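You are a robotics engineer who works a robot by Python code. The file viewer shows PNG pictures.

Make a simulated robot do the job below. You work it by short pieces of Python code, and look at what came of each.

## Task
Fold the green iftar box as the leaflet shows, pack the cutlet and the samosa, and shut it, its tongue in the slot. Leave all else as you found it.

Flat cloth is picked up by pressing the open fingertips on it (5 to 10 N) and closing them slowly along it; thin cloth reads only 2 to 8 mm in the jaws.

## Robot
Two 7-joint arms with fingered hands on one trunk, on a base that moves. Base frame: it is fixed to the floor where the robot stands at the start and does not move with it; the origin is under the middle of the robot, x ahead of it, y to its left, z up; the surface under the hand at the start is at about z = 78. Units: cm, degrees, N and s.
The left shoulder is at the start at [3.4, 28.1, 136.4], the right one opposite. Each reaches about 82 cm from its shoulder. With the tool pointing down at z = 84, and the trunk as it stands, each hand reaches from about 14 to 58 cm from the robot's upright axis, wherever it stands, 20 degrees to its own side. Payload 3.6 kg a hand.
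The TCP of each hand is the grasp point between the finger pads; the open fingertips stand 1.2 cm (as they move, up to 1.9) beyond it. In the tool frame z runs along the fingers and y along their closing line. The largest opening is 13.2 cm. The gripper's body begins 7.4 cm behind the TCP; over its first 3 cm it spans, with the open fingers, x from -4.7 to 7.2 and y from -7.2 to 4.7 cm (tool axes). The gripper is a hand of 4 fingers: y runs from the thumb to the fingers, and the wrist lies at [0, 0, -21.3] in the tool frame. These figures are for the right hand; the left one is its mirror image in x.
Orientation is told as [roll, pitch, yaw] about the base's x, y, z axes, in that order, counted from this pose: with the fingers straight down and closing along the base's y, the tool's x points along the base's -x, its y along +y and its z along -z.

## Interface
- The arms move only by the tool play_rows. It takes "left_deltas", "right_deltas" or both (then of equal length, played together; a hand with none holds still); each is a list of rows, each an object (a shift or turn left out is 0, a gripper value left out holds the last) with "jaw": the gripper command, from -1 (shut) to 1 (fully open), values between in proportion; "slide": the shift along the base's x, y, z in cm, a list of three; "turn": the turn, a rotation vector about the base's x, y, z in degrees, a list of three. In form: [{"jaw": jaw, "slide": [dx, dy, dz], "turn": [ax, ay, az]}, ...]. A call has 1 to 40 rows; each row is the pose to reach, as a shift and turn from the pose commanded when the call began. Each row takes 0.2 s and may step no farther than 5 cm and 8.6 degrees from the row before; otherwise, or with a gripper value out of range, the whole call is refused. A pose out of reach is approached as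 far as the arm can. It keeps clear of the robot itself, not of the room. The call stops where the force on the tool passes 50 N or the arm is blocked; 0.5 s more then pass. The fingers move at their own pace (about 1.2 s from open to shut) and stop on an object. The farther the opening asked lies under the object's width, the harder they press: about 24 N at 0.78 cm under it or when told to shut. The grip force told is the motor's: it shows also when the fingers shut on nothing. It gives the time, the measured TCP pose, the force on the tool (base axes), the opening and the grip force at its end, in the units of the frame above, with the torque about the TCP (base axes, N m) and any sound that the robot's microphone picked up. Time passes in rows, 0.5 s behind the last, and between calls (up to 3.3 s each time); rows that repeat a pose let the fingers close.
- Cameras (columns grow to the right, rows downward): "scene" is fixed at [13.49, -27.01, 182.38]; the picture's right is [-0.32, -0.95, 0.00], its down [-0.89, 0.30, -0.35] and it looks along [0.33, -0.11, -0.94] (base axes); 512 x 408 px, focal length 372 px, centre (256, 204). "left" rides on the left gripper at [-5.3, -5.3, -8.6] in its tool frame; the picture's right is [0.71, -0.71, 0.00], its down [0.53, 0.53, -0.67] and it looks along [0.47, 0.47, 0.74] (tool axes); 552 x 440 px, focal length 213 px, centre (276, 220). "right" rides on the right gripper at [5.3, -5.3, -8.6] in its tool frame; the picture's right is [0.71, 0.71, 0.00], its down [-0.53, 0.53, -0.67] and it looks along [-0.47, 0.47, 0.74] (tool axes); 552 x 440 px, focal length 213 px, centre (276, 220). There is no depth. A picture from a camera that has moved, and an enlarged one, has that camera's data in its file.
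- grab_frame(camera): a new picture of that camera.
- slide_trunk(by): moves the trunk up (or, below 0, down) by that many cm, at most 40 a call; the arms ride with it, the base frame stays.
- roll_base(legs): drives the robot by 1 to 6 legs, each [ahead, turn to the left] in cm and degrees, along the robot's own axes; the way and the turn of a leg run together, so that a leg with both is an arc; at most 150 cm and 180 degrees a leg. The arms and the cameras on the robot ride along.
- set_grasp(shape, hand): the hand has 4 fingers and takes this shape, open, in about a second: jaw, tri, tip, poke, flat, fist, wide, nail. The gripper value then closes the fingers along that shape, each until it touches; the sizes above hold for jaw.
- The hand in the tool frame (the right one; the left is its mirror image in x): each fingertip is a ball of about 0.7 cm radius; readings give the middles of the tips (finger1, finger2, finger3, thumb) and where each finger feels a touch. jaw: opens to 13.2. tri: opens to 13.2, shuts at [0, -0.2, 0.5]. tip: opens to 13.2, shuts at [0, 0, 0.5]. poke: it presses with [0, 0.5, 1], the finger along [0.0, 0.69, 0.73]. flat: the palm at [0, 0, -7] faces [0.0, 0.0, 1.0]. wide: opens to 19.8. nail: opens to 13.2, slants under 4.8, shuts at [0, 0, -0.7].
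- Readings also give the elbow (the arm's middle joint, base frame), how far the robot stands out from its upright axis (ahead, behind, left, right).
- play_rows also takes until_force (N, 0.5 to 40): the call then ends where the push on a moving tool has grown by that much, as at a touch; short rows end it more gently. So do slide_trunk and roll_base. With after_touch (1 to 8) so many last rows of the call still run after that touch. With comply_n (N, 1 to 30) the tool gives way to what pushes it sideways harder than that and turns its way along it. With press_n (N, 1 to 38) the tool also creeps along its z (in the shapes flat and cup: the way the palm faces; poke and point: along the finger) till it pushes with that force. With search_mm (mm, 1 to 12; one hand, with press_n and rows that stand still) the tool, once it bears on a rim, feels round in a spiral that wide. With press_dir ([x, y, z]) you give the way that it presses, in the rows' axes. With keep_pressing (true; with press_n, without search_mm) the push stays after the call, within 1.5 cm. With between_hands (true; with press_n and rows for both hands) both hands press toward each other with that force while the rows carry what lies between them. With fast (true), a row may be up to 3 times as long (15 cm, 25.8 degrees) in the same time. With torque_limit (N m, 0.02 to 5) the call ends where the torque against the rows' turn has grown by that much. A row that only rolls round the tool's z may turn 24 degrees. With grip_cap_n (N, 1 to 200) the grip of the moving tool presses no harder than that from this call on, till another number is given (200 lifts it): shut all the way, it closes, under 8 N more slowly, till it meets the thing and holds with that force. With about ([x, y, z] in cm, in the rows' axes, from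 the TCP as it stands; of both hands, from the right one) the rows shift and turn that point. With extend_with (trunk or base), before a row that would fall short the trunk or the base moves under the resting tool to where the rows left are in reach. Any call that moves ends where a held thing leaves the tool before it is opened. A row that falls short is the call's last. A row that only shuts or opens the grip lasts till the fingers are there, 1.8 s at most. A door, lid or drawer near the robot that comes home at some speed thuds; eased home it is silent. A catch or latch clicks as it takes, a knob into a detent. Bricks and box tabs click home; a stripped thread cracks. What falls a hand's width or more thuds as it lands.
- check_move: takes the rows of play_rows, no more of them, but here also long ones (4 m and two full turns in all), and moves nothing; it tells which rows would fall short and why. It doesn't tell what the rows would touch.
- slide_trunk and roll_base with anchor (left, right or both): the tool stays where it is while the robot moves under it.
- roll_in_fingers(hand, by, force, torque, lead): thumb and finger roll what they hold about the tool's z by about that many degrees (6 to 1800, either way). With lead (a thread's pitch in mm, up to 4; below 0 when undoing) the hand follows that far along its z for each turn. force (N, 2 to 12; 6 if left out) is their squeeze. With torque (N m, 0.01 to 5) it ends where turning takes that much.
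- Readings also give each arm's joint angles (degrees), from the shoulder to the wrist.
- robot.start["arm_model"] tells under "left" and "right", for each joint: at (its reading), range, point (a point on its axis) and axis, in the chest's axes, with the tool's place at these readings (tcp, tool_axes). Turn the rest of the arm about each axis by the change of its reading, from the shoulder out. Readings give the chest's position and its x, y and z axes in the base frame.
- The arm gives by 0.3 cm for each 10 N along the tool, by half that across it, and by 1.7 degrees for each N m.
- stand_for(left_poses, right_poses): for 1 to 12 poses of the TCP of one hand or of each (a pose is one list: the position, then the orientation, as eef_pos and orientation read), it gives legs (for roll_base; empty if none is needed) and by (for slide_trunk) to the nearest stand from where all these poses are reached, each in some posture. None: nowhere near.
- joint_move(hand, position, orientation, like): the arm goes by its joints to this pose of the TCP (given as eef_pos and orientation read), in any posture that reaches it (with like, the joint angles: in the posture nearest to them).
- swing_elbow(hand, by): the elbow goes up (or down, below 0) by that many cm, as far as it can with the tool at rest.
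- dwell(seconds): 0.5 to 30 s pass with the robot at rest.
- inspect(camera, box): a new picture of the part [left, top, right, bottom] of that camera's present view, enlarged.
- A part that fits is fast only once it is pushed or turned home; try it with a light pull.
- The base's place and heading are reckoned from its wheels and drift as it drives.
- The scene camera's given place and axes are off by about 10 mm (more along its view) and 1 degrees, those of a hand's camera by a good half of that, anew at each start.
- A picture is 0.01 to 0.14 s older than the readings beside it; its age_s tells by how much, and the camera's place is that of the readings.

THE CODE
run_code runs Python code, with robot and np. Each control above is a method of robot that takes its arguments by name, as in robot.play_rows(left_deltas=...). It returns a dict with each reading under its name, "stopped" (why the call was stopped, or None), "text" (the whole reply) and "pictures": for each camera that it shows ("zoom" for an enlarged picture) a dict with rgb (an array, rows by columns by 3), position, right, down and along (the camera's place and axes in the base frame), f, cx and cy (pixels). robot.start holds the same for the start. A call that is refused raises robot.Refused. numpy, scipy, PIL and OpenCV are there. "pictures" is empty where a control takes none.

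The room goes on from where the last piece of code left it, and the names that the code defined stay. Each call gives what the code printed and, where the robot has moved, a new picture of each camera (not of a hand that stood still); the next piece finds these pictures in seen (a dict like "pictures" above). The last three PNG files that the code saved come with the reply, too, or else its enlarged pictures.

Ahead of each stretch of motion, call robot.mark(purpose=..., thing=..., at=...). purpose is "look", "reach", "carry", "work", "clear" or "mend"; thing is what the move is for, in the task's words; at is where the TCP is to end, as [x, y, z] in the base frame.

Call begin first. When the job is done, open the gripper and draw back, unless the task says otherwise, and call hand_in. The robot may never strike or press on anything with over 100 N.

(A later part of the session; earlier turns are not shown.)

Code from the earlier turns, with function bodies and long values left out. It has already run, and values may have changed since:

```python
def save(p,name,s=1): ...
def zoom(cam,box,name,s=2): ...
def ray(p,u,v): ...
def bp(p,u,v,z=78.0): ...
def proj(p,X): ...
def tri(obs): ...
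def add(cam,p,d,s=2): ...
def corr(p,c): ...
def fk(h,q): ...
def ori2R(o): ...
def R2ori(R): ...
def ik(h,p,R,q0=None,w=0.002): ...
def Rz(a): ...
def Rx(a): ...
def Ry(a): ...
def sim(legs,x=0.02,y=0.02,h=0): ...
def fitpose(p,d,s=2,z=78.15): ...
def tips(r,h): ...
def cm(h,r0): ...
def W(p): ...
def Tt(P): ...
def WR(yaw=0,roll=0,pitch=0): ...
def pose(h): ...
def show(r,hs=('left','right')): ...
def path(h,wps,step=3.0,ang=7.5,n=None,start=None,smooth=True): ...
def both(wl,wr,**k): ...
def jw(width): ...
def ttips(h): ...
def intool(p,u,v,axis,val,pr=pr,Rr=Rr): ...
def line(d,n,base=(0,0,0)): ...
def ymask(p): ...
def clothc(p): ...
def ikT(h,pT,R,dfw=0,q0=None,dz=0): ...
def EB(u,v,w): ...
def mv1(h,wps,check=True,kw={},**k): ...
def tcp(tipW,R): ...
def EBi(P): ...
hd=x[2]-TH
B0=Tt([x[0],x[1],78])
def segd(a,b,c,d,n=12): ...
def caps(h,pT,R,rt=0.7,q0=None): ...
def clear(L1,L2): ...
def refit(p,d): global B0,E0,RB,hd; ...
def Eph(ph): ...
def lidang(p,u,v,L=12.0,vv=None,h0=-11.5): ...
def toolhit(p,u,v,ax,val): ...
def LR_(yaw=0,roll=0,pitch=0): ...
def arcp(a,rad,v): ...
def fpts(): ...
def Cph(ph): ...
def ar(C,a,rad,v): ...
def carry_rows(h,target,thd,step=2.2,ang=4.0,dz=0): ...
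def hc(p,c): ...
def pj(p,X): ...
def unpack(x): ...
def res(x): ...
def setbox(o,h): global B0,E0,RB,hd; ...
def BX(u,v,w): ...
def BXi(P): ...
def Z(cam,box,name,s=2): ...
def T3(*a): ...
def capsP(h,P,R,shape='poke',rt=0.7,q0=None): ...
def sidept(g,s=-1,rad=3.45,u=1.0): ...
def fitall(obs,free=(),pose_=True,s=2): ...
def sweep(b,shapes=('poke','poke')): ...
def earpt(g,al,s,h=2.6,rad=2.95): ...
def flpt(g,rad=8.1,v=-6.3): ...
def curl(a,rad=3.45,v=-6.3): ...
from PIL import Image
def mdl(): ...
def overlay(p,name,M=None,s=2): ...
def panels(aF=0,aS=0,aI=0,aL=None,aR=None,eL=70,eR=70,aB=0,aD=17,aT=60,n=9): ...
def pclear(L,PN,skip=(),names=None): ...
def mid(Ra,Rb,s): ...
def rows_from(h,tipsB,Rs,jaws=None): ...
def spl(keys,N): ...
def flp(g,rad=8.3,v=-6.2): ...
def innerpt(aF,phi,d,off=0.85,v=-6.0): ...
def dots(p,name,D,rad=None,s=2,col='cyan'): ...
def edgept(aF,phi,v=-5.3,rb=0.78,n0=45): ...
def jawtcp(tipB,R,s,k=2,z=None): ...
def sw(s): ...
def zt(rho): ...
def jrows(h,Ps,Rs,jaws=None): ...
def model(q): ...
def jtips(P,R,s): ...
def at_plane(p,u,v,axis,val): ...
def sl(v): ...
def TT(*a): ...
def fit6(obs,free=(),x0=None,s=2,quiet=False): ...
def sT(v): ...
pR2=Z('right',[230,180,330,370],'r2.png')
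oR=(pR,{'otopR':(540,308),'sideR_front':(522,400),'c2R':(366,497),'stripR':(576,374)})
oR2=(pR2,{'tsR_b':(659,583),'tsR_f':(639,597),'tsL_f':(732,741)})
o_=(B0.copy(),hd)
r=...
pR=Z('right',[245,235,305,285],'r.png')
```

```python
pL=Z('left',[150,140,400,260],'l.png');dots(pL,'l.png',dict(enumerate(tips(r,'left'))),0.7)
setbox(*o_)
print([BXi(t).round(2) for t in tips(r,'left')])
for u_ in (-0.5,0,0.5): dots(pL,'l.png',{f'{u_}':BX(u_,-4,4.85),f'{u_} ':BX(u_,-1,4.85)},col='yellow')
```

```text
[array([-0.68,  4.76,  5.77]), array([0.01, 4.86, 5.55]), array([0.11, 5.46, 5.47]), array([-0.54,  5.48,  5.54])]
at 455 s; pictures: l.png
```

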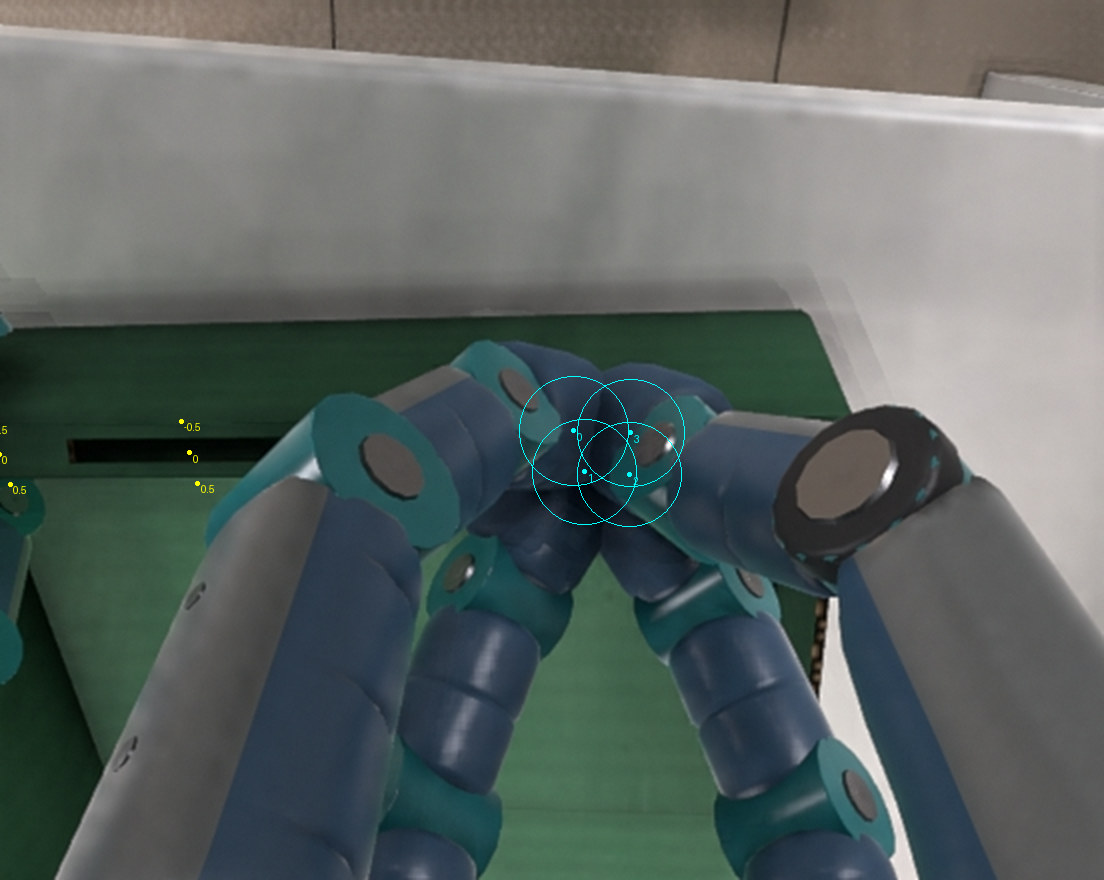

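```python
oLf=(B0.copy(),hd);oRt=(np.array([4.72,0.0,0]),6.35);setbox(*oRt)
pr,Rr=pose('right');RC=LR_(46,3,4);Pt=BX(0.2,-7.6,2.15)-RC@[0,0,0.5]
print(BXi(pr),BXi(Pt))
fr=[0,0,0.1,0.35,0.65,0.9,1]
rows=jrows('right',[pr+f_*(Pt-pr) for f_ in fr],[mid(Rr,RC,f_) for f_ in fr],[jw(3.5)]*7)
print(robot.check_move(right_deltas=rows)['text'][:30])
robot.mark(purpose='mend',thing='tabs of the inner front wall',at=[float(x) for x in Pt])
r=robot.play_rows(right_deltas=rows);show(r);print([BXi(t).round(2) for t in tips(r,'right')],r['right_fingertips'])
pR0=Z('right',[245,225,305,275],'r0.png');pR=Z('right',[230,180,330,370],'r.png');pL=Z('left',[150,140,400,260],'l.png')
```

```text
[-0.76 -7.78  1.87] [ 0.23 -7.63  2.65]
every row is in reach
right fi
t 458.9 stopped: None
  left T [3.85 5.   6.05] ori [-5.4, -13.4, -141.5] F [-3.17  5.11 32.6 ] w 0.02 g 23.6 q [ 51.  23. -61.  93.  70. -92.  29.]
  right T [ 5.84 -7.59  2.44] ori [5.1, 0.7, 42.1] F [-0.32 -0.47  0.1 ] w 3.47 g 0.0 q [ 56.  26. -73.  93.  65. -83. -66.]
  > right joints allow a turn about the tool's z of: [270.0, -110.0]
[array([-1.49, -9.31,  1.96]), array([-1.4 , -5.96,  1.99]), array([ 2.11, -5.78,  1.97]), array([ 1.95, -9.24,  1.73])] [[2.4, 0.08, 0.52], [-0.08, 2.34, 0.66], [-2.64, -0.06, 0.43], [-0.04, -2.35, 0.5]]
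at 459 s; pictures: scene, right, r0.png, r.png, l.png
```

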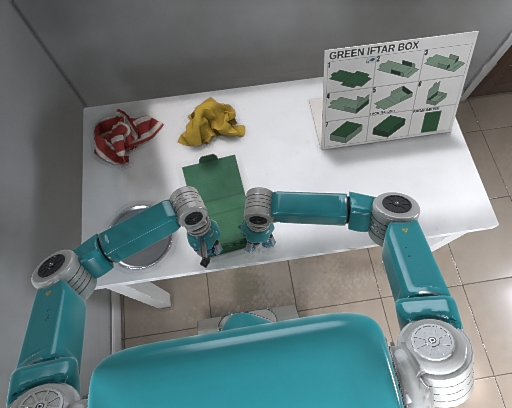

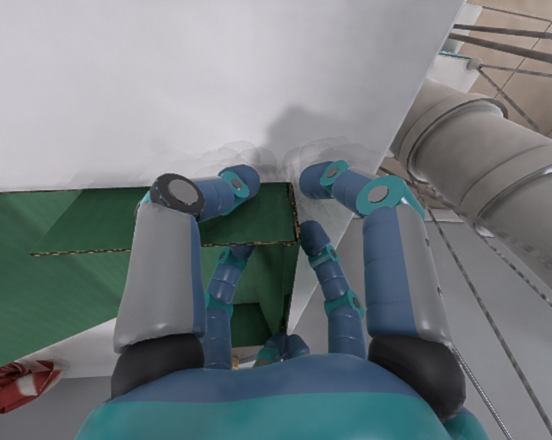

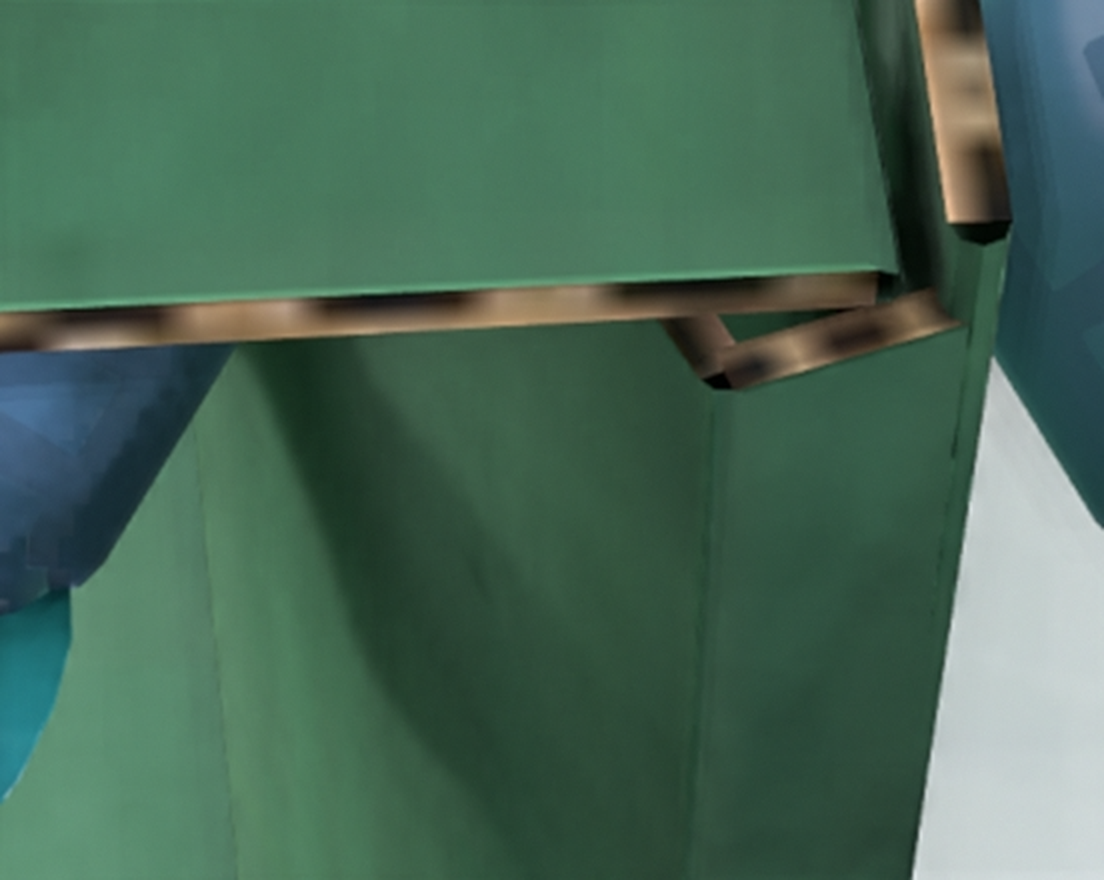

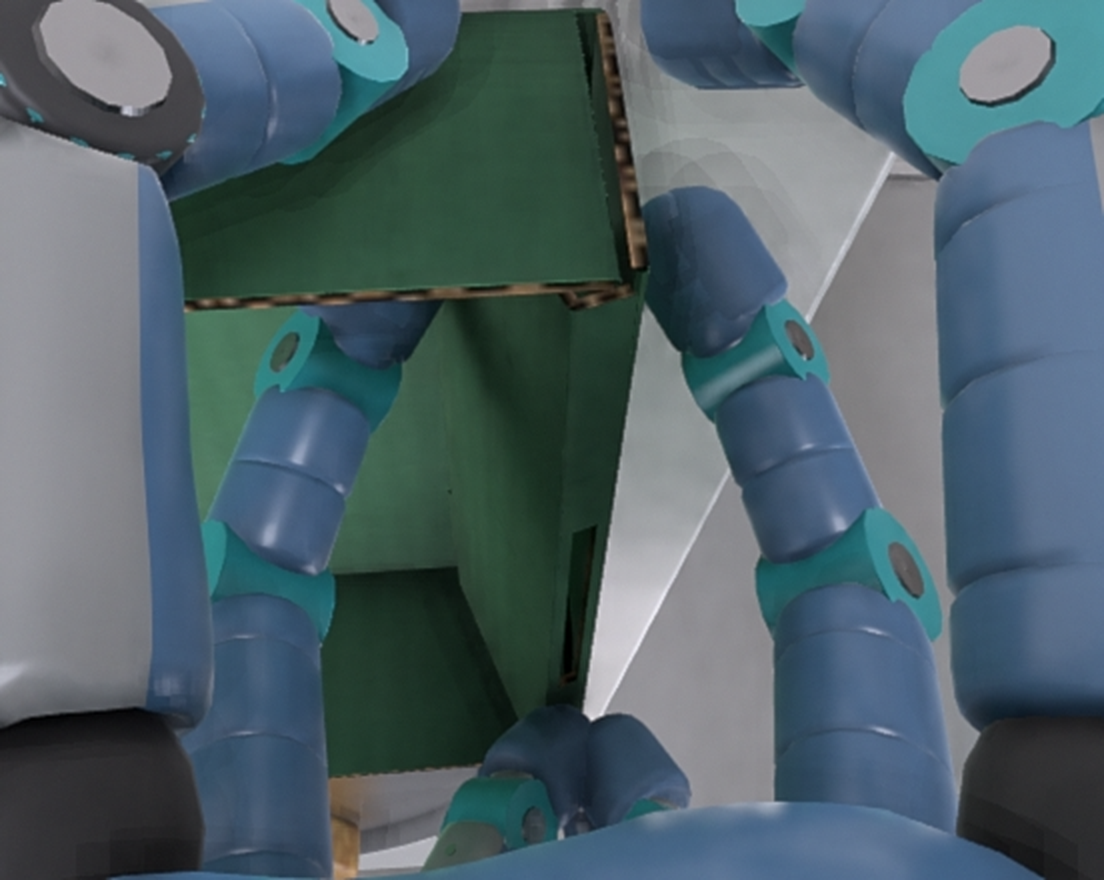

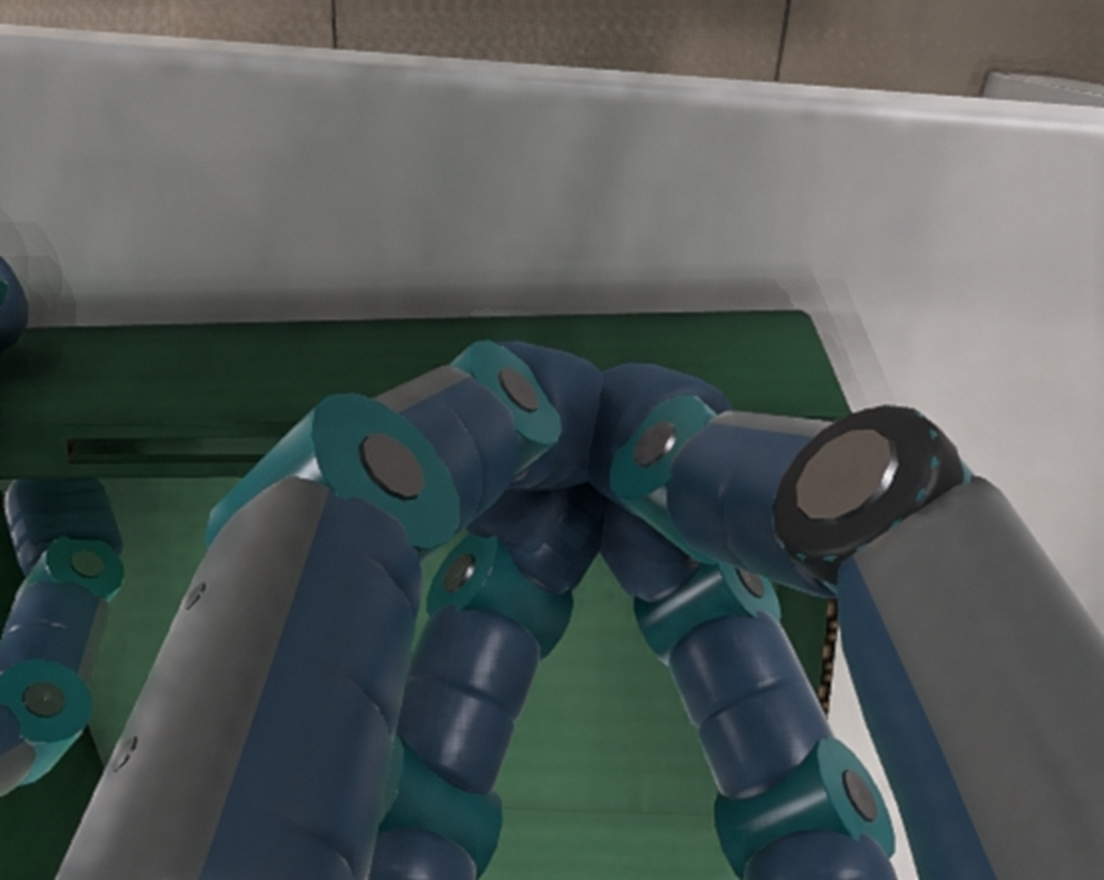

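```python
pR0=Z('right',[262,312,306,348],'r0.png');pR=Z('right',[250,290,310,345],'r.png')
for k,t in enumerate(tips(r,'left')): print(k,BXi(t).round(2))
```

```text
0 [-0.88  4.63  5.77]
1 [-0.19  4.72  5.55]
2 [-0.1   5.32  5.47]
3 [-0.74  5.35  5.54]
at 459 s; pictures: r0.png, r.png
```

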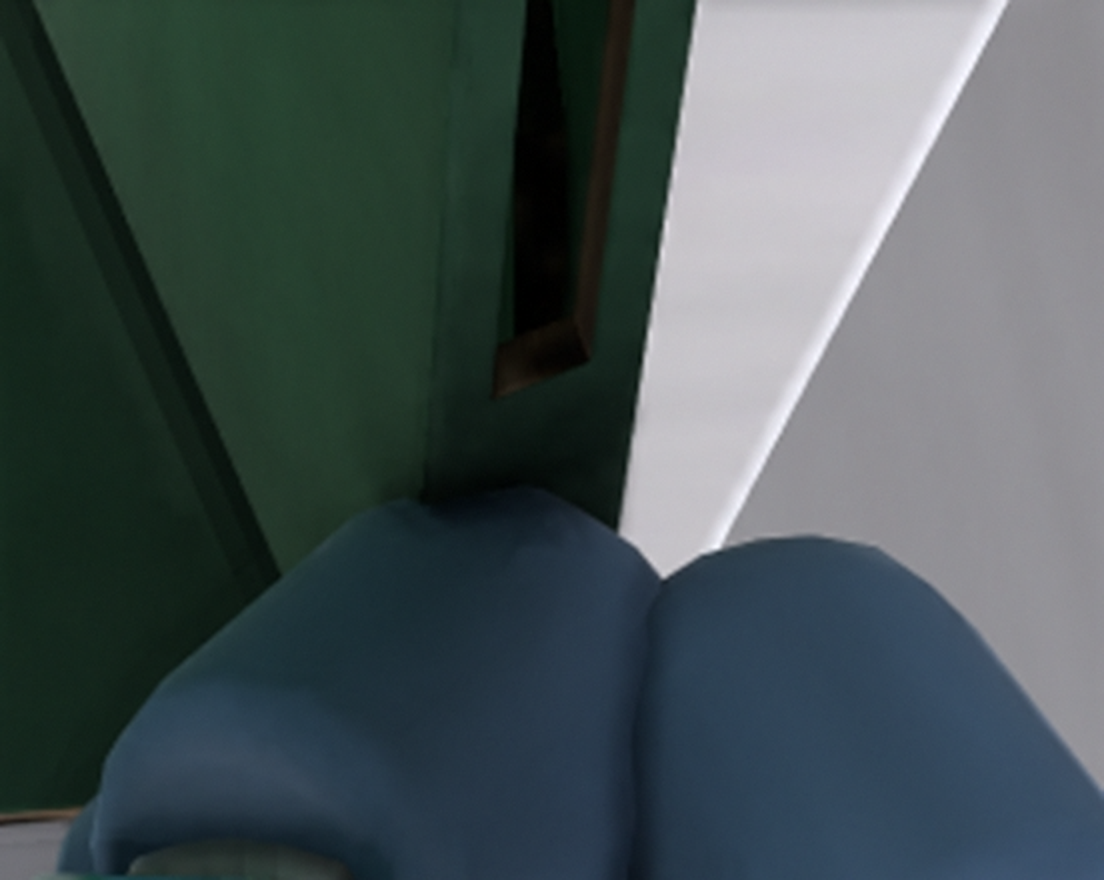

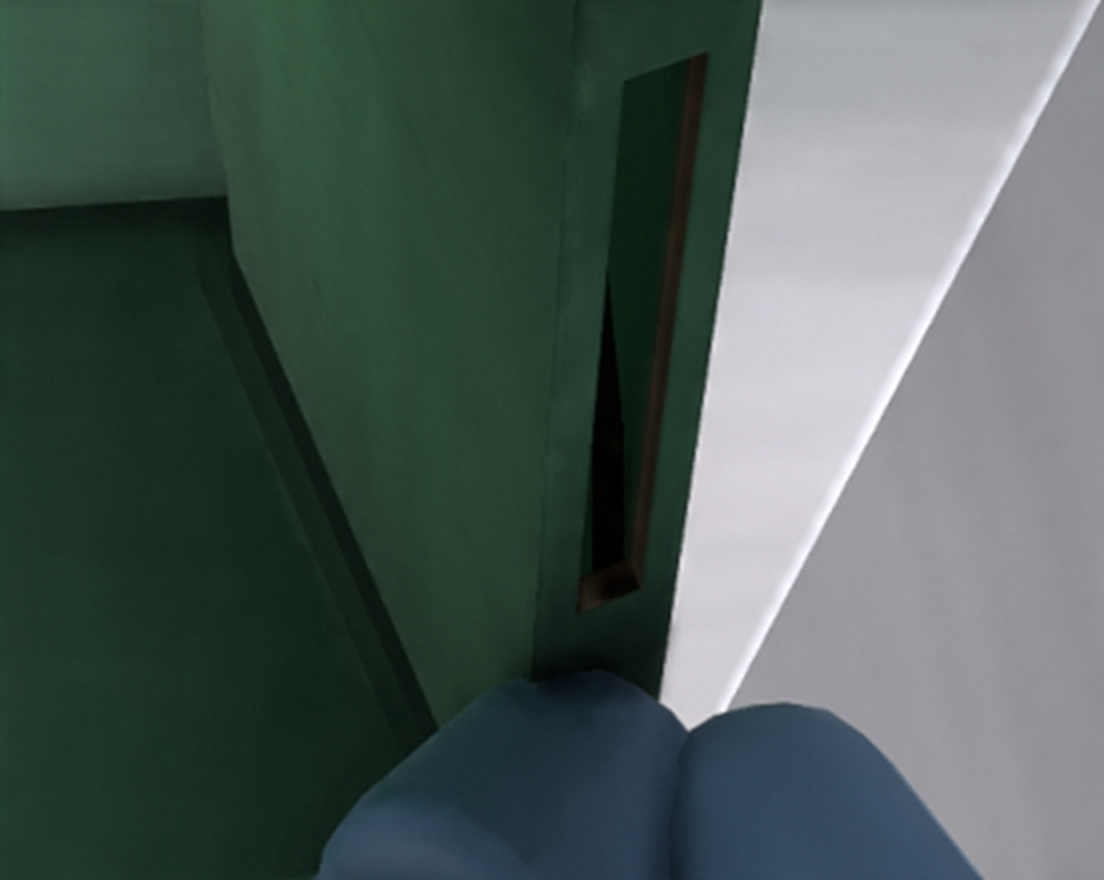

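```python
pS=Z('scene',[185,175,275,255],'s.png');pRf=Z('right',[0,150,330,400],'rf.png');pLf=Z('left',[60,140,400,400],'lf.png')
```

```text
at 459 s; pictures: s.png, rf.png, lf.png
```

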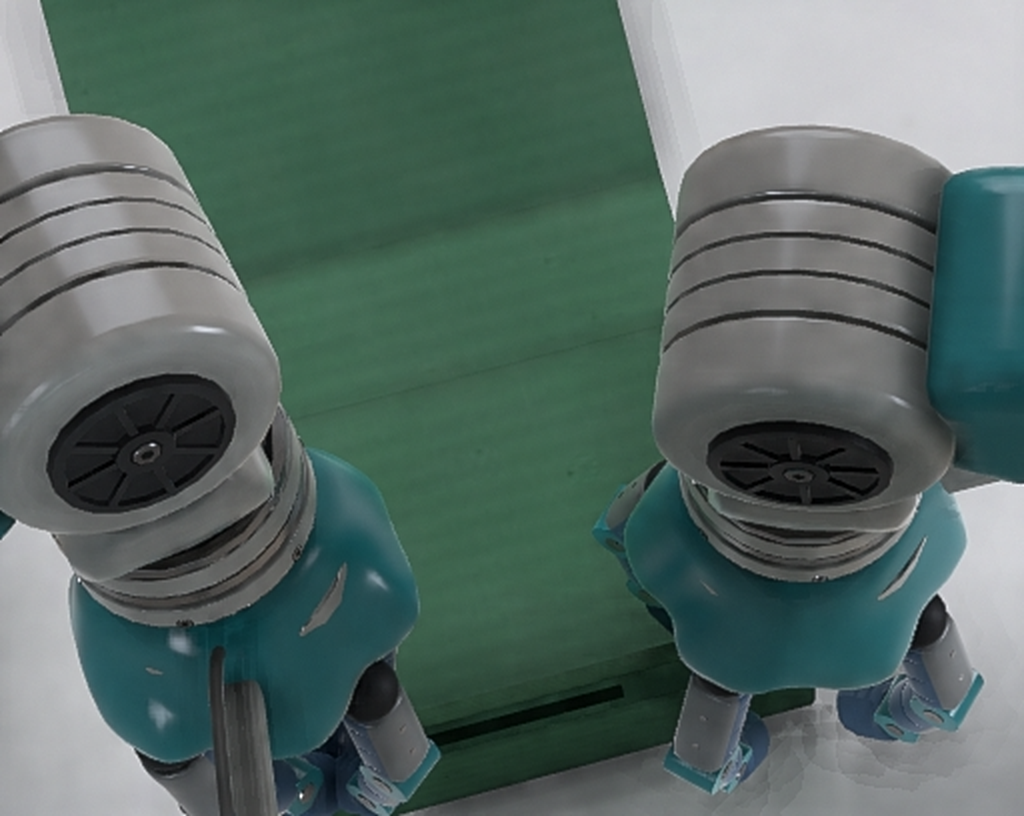

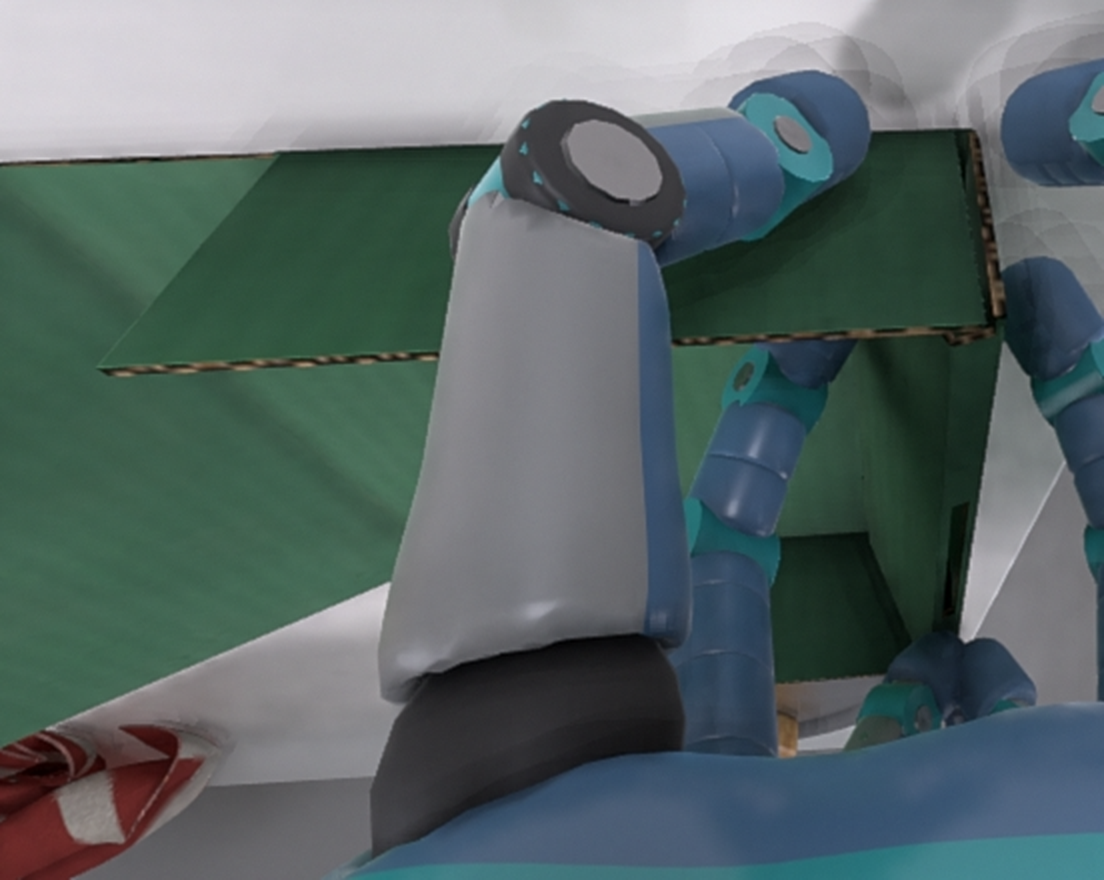

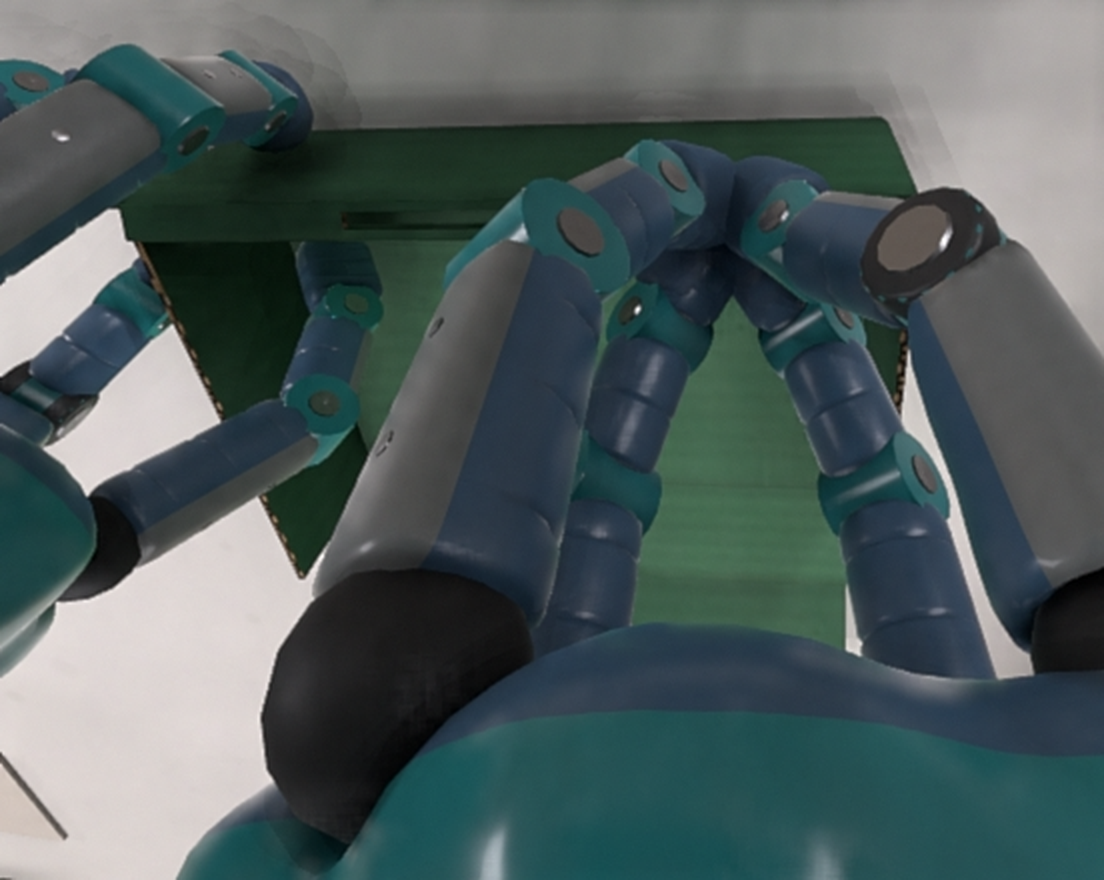

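```python
pr,Rr=pose('right')
robot.mark(purpose='work',thing='tabs of the inner front wall',at=[float(x) for x in pr+sl([-1.1,0,0])])
rows=[{'slide':sl([-d,0,0])} for d in (0.25,0.5,0.7,0.85)]
r=robot.play_rows(right_deltas=rows);show(r);print([BXi(t).round(2) for t in tips(r,'right')],r['right_fingertips'])
pR0=Z('right',[230,225,290,275],'r0.png');pR=Z('right',[225,240,295,340],'r.png')
```

```text
t 460.1 stopped: None
  left T [3.85 4.99 6.05] ori [-5.4, -13.4, -141.5] F [-3.37  5.08 32.5 ] w 0.02 g 24.3 q [ 51.  23. -61.  93.  70. -92.  29.]
  right T [ 5.03 -7.48  2.55] ori [5.0, 0.7, 42.1] F [ 1.27 -0.28 -0.3 ] w 3.49 g 0.1 q [ 55.  26. -73.  95.  64. -83. -65.]
  > right_touch: [-, -, [-2.26, 0.45, 0.68], -]
  > right joints allow a turn about the tool's z of: [280.0, -110.0]
[array([-2.28, -9.12,  2.07]), array([-2.19, -5.76,  2.1 ]), array([ 1.33, -5.59,  2.08]), array([ 1.16, -9.04,  1.85])] [[2.4, 0.08, 0.52], [-0.08, 2.34, 0.66], [-2.64, -0.06, 0.43], [-0.04, -2.35, 0.5]]
at 460 s; pictures: scene, right, r0.png, r.png
```

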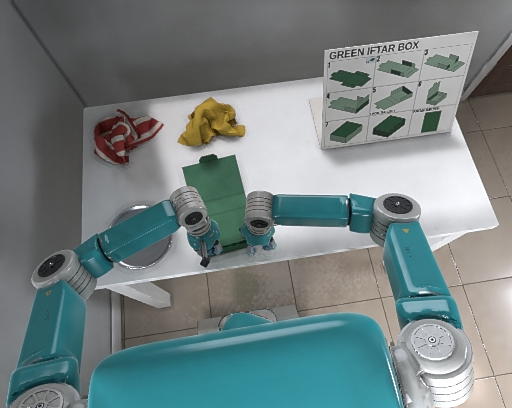

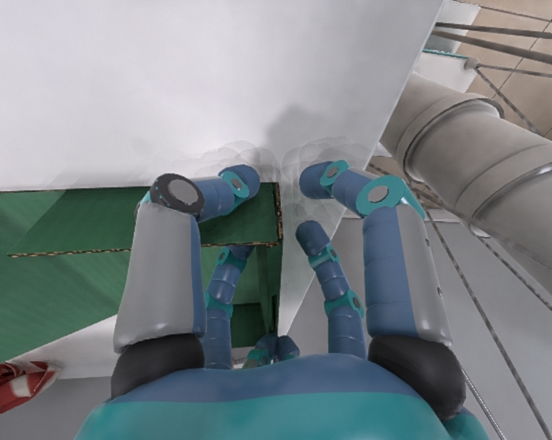

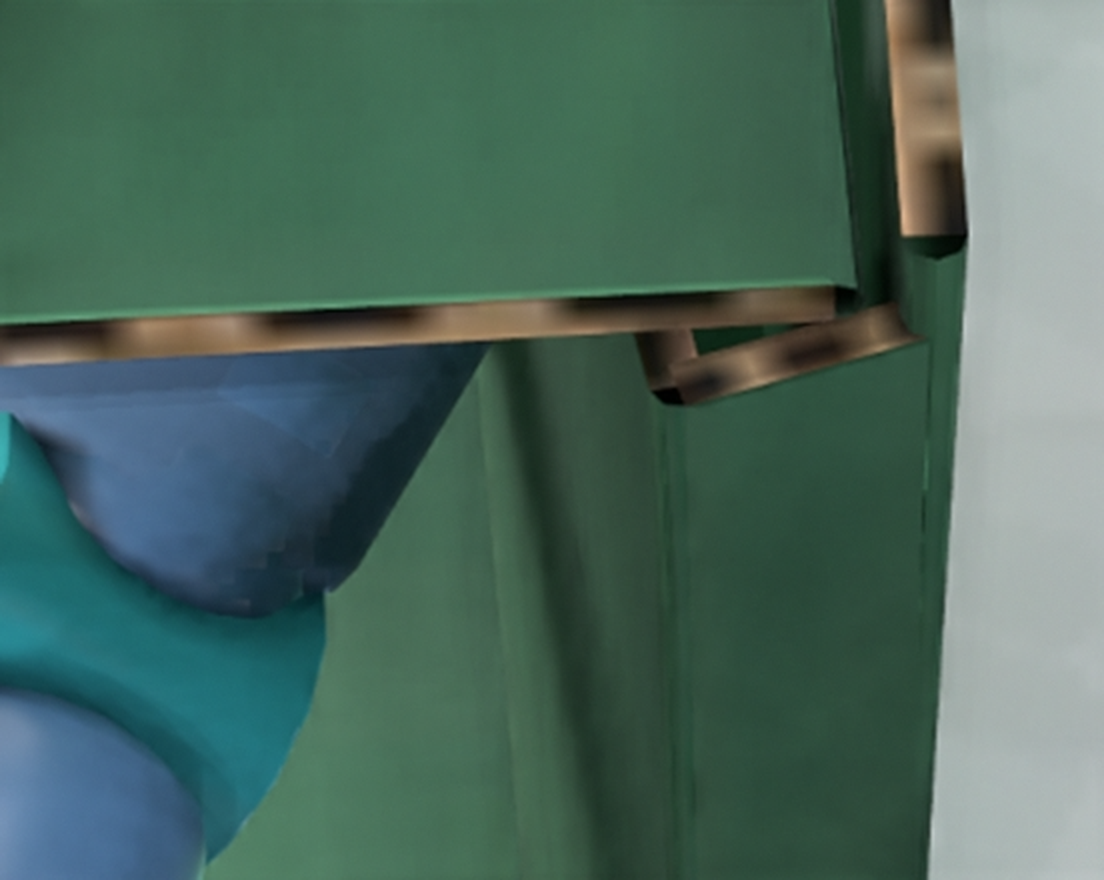

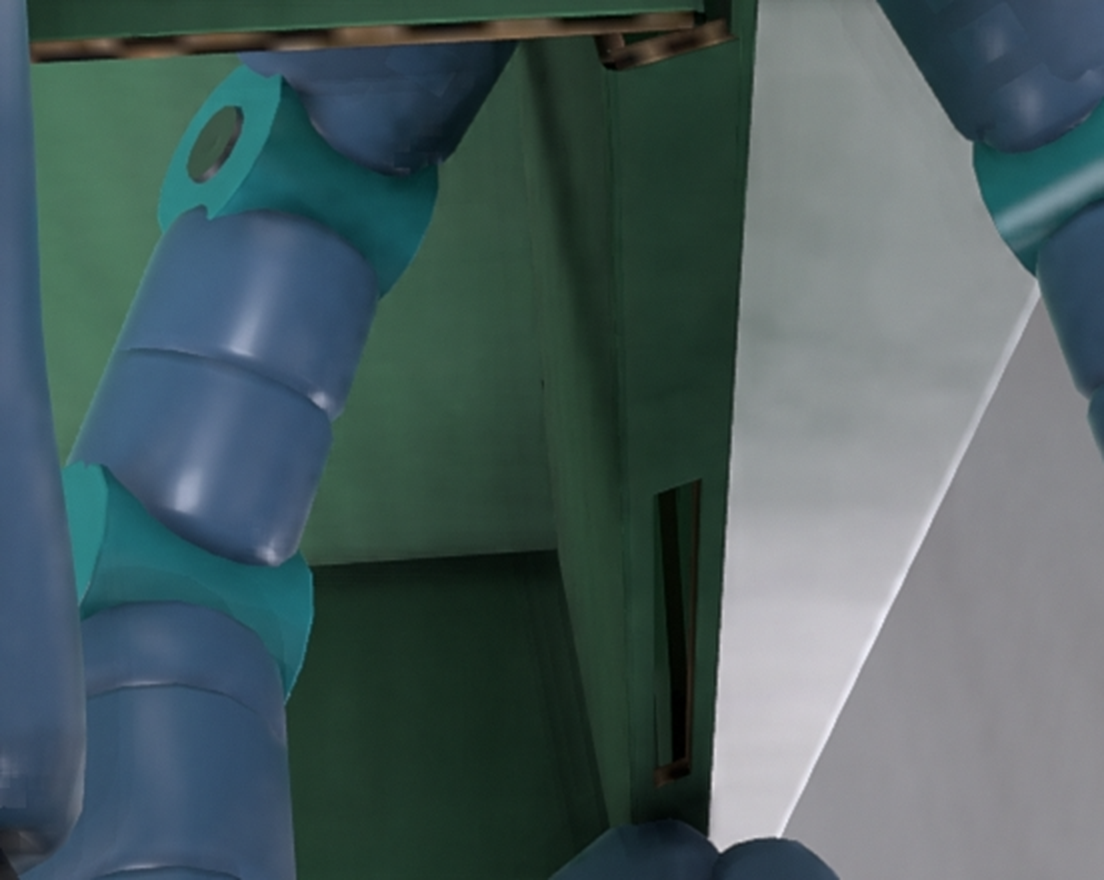

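```python
def uline(p,pts):
    for nm,(uv,ax,val) in pts.items(): print(nm,at_plane(p,*uv,ax,val))
uline(pR,{'foot L':((557,550),1,7.7),'foot mid':((526,150),2,0.3),'ridge':((630,820),1,4.2),'ridge R':((603,62),1,-7.9),'outer':((710,830),1,4.2),'outer R':((756,2),1,-7.9),'slot':((700,480),1,-3.05),'tabL2':((541,384),1,3.4)})
print(BXi(pR['position']))
```

```text
foot L [1.17 7.7  0.6 ]
foot mid [ 1.1  -0.62  0.3 ]
ridge [0.37 4.2  4.84]
ridge R [ 0.32 -7.9   4.85]
outer [-0.4   4.2   4.97]
outer R [-0.5 -7.9  4.5]
slot [-0.23 -3.05  4.83]
tabL2 [1.16 3.4  0.6 ]
[  0.31 -15.61  10.73]
at 460 s; pictures: none, as the robot has not moved
```

```python
rows=[{'slide':sl([-d,0,0])} for d in (0.15,0.27,0.36,0.43,0.43)]
r=robot.play_rows(right_deltas=rows);show(r);print([BXi(t).round(2) for t in tips(r,'right')],r['right_fingertips'])
pR0=Z('right',[230,225,290,275],'r0.png');pR=Z('right',[225,240,295,340],'r.png')
```

```text
t 461.3 stopped: None
  left T [3.87 4.97 6.05] ori [-5.4, -13.4, -141.5] F [-3.16  4.51 32.9 ] w 0.02 g 24.2 q [ 51.  23. -61.  93.  70. -92.  29.]
  right T [ 4.6  -7.59  2.43] ori [5.0, 0.7, 42.1] F [ 2.02  0.06 -0.7 ] w 3.45 g 0.1 q [ 55.  27. -74.  96.  64. -83. -64.]
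  > right_touch: [-, -, [-2.34, 0.43, 0.67], -]
  > right joints allow a turn about the tool's z of: [270.0, -110.0]
[array([-2.72, -9.18,  1.95]), array([-2.63, -5.82,  1.98]), array([ 0.88, -5.65,  1.96]), array([ 0.71, -9.1 ,  1.73])] [[2.4, 0.08, 0.52], [-0.08, 2.34, 0.66], [-2.64, -0.06, 0.43], [-0.04, -2.35, 0.5]]
at 461 s; pictures: scene, right, r0.png, r.png
```

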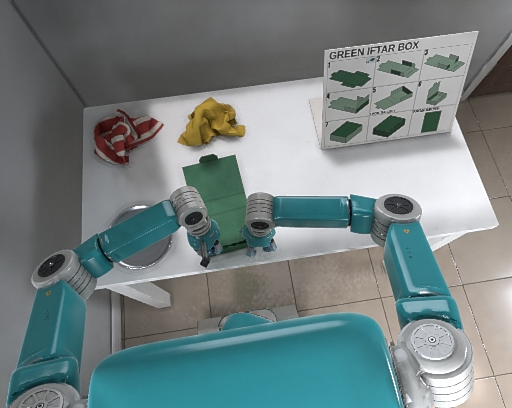

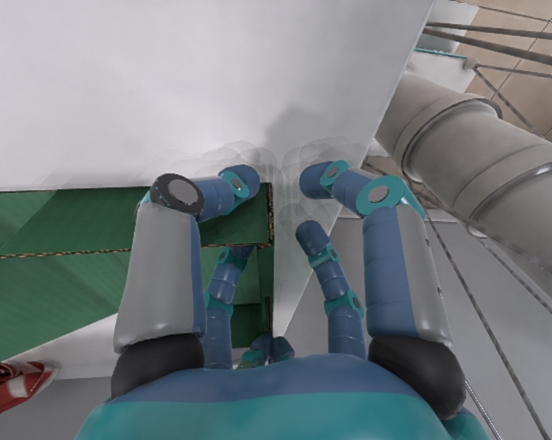

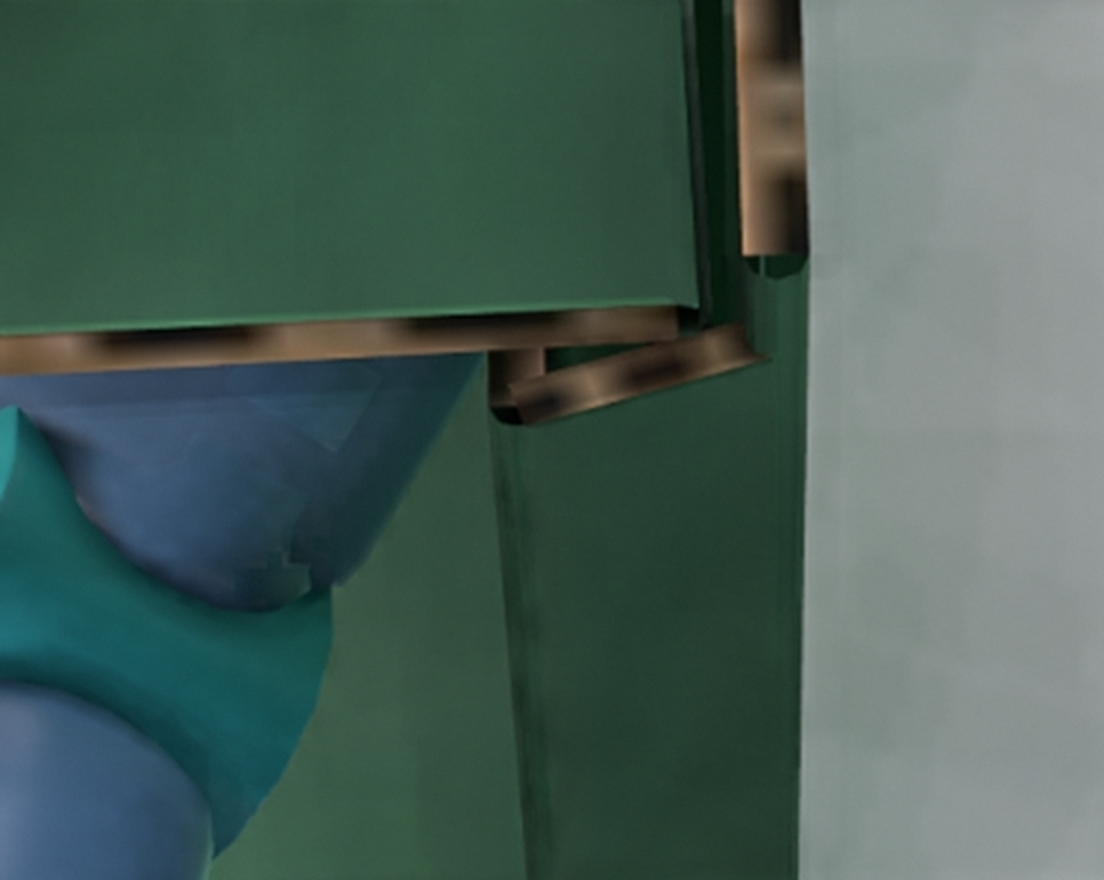

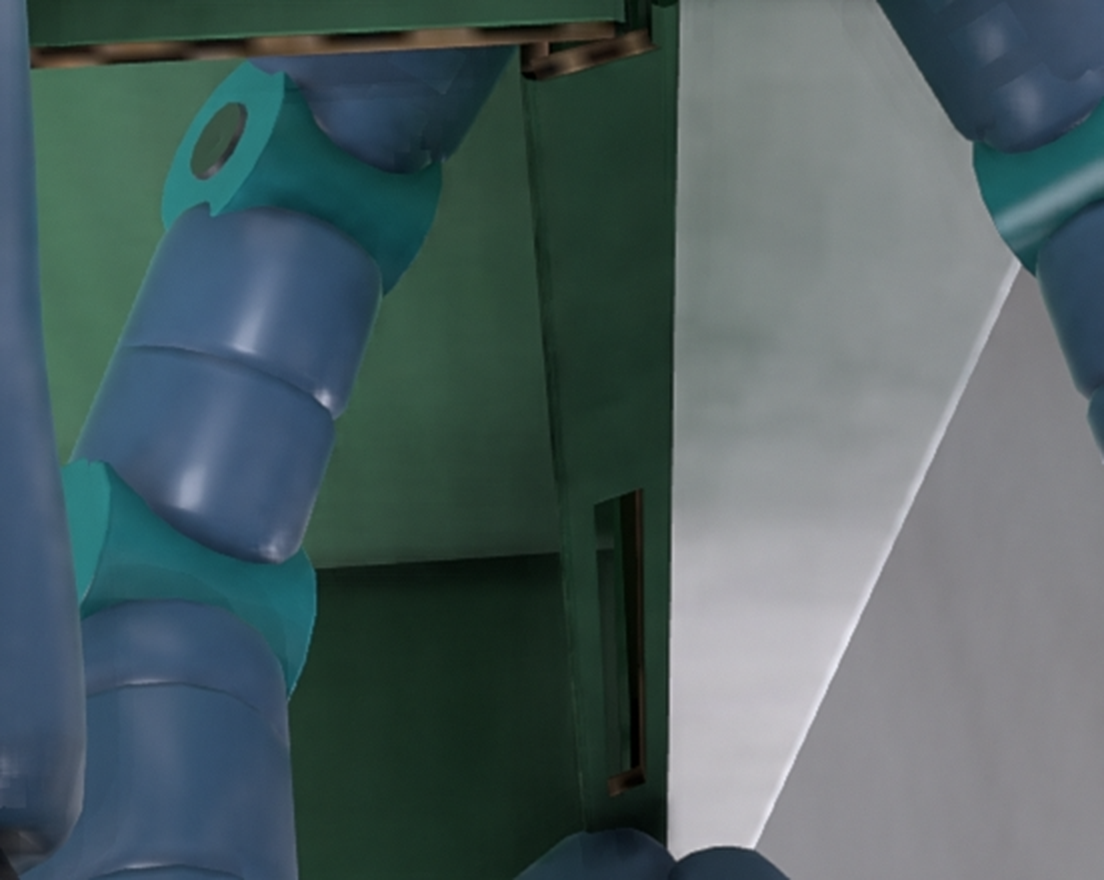

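```python
pR=Z('right',[258,292,282,334],'r.png')
im=np.array(Image.open('r.png')).astype(float);Image.fromarray(np.clip(255*(im/255*2.2)**0.75,0,255).astype('uint8')).save('r.png')
pR0=Z('right',[255,180,290,250],'r0.png')
im=np.array(Image.open('r0.png')).astype(float);Image.fromarray(np.clip(255*(im/255*1.3)**0.75,0,255).astype('uint8')).save('r0.png')
print(BXi(pR['position']))
```

```text
[ -0.17 -15.6   10.7 ]
at 461 s; pictures: r.png, r0.png
```

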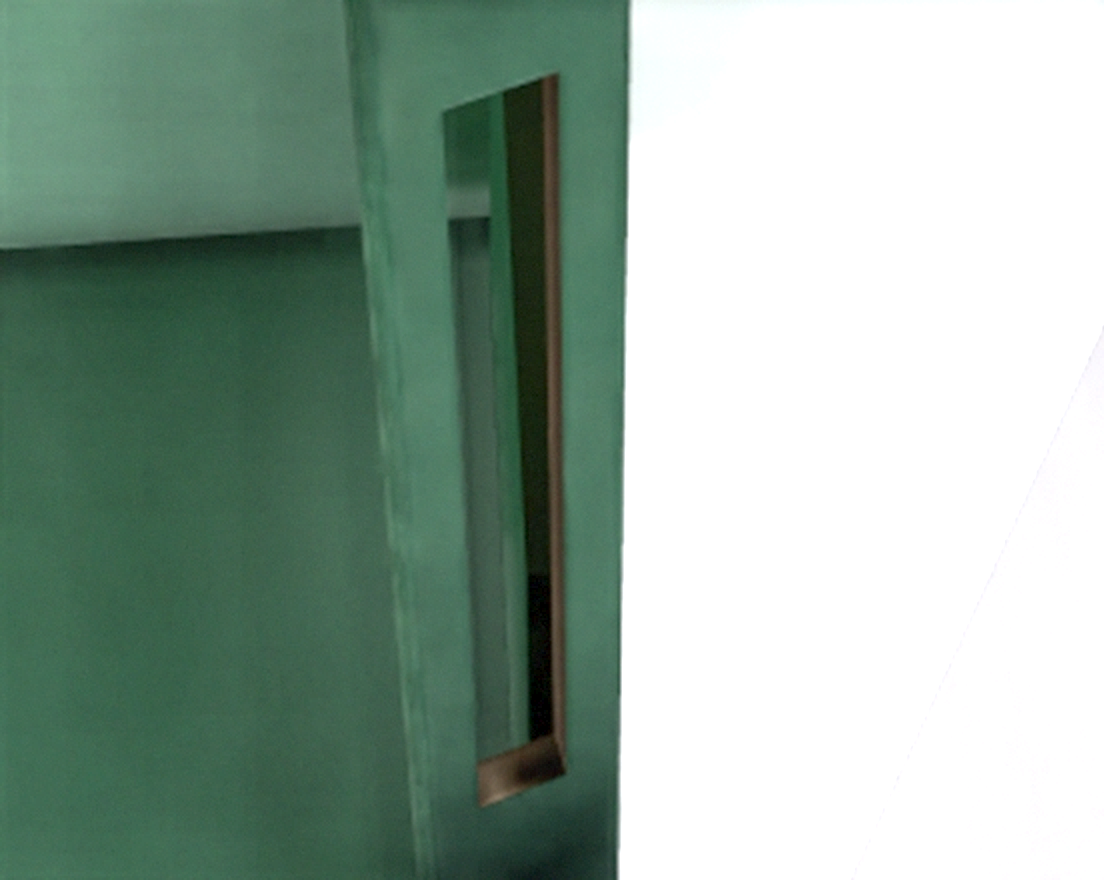

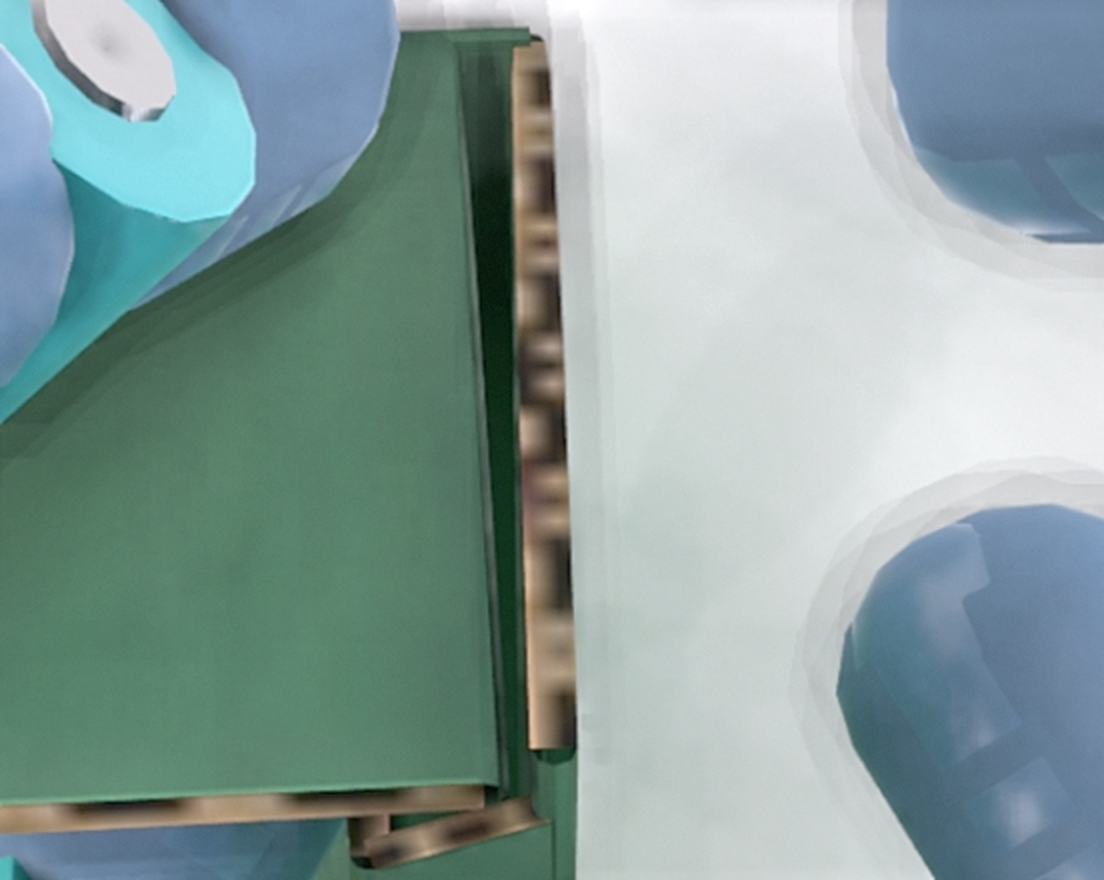

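```python
pr,Rr=pose('right')
robot.mark(purpose='mend',thing='right side wall of the box',at=[float(x) for x in pr+sl([1.3,0,0])])
r=robot.play_rows(right_deltas=[{'slide':sl([d,-0.05*d,0])} for d in (0.5,1.0,1.3)]);show(r,['right'])
r=robot.play_rows(left_deltas=[{}]*6,press_n=2,press_dir=[0,0,-1],keep_pressing=True);show(r);print([BXi(t).round(2) for t in tips(r,'right')],[BXi(t).round(2) for t in tips(r,'left')])
pR0=Z('right',[255,225,315,275],'r0.png');pR=Z('right',[230,180,330,370],'r.png');pL=Z('left',[60,140,400,400],'l.png')
```

```text
t 462.4 stopped: None
  right T [ 5.99 -7.66  2.57] ori [5.1, 0.7, 42.1] F [0.77 0.24 0.3 ] w 3.45 g 0.1 q [ 56.  26. -73.  93.  65. -83. -66.]
  > right joints allow a turn about the tool's z of: [270.0, -110.0]
t 464.1 stopped: None
  left T [3.85 4.93 6.12] ori [-5.9, -13.4, -141.4] F [ 0.06 -0.9   3.6 ] w 0.02 g 24.1 q [ 52.  23. -61.  94.  70. -93.  30.]
  right T [ 5.97 -7.66  2.54] ori [5.1, 0.7, 42.1] F [ 0.57  0.21 -0.2 ] w 3.57 g 0.1 q [ 56.  26. -73.  93.  65. -83. -66.]
  > left_mean force: [-0.47, -0.53, 7.13]
  > right_mean force: [0.04, -0.19, 0.33]
  > right_touch: [-, [-0.42, 2.03, 0.42], [-2.61, 0.34, 1.24], -]
  > left joints allow a turn about the tool's z of: [200.0, -150.0]
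[array([-1.36, -9.4 ,  2.06]), array([-1.34, -6.  ,  2.34]), array([ 2.24, -5.87,  2.07]), array([ 2.07, -9.32,  1.83])] [array([-0.89,  4.56,  5.84]), array([-0.2 ,  4.67,  5.49]), array([-0.04,  5.3 ,  5.44]), array([-0.75,  5.28,  5.61])]
at 464 s; pictures: scene, right, r0.png, r.png, l.png
```

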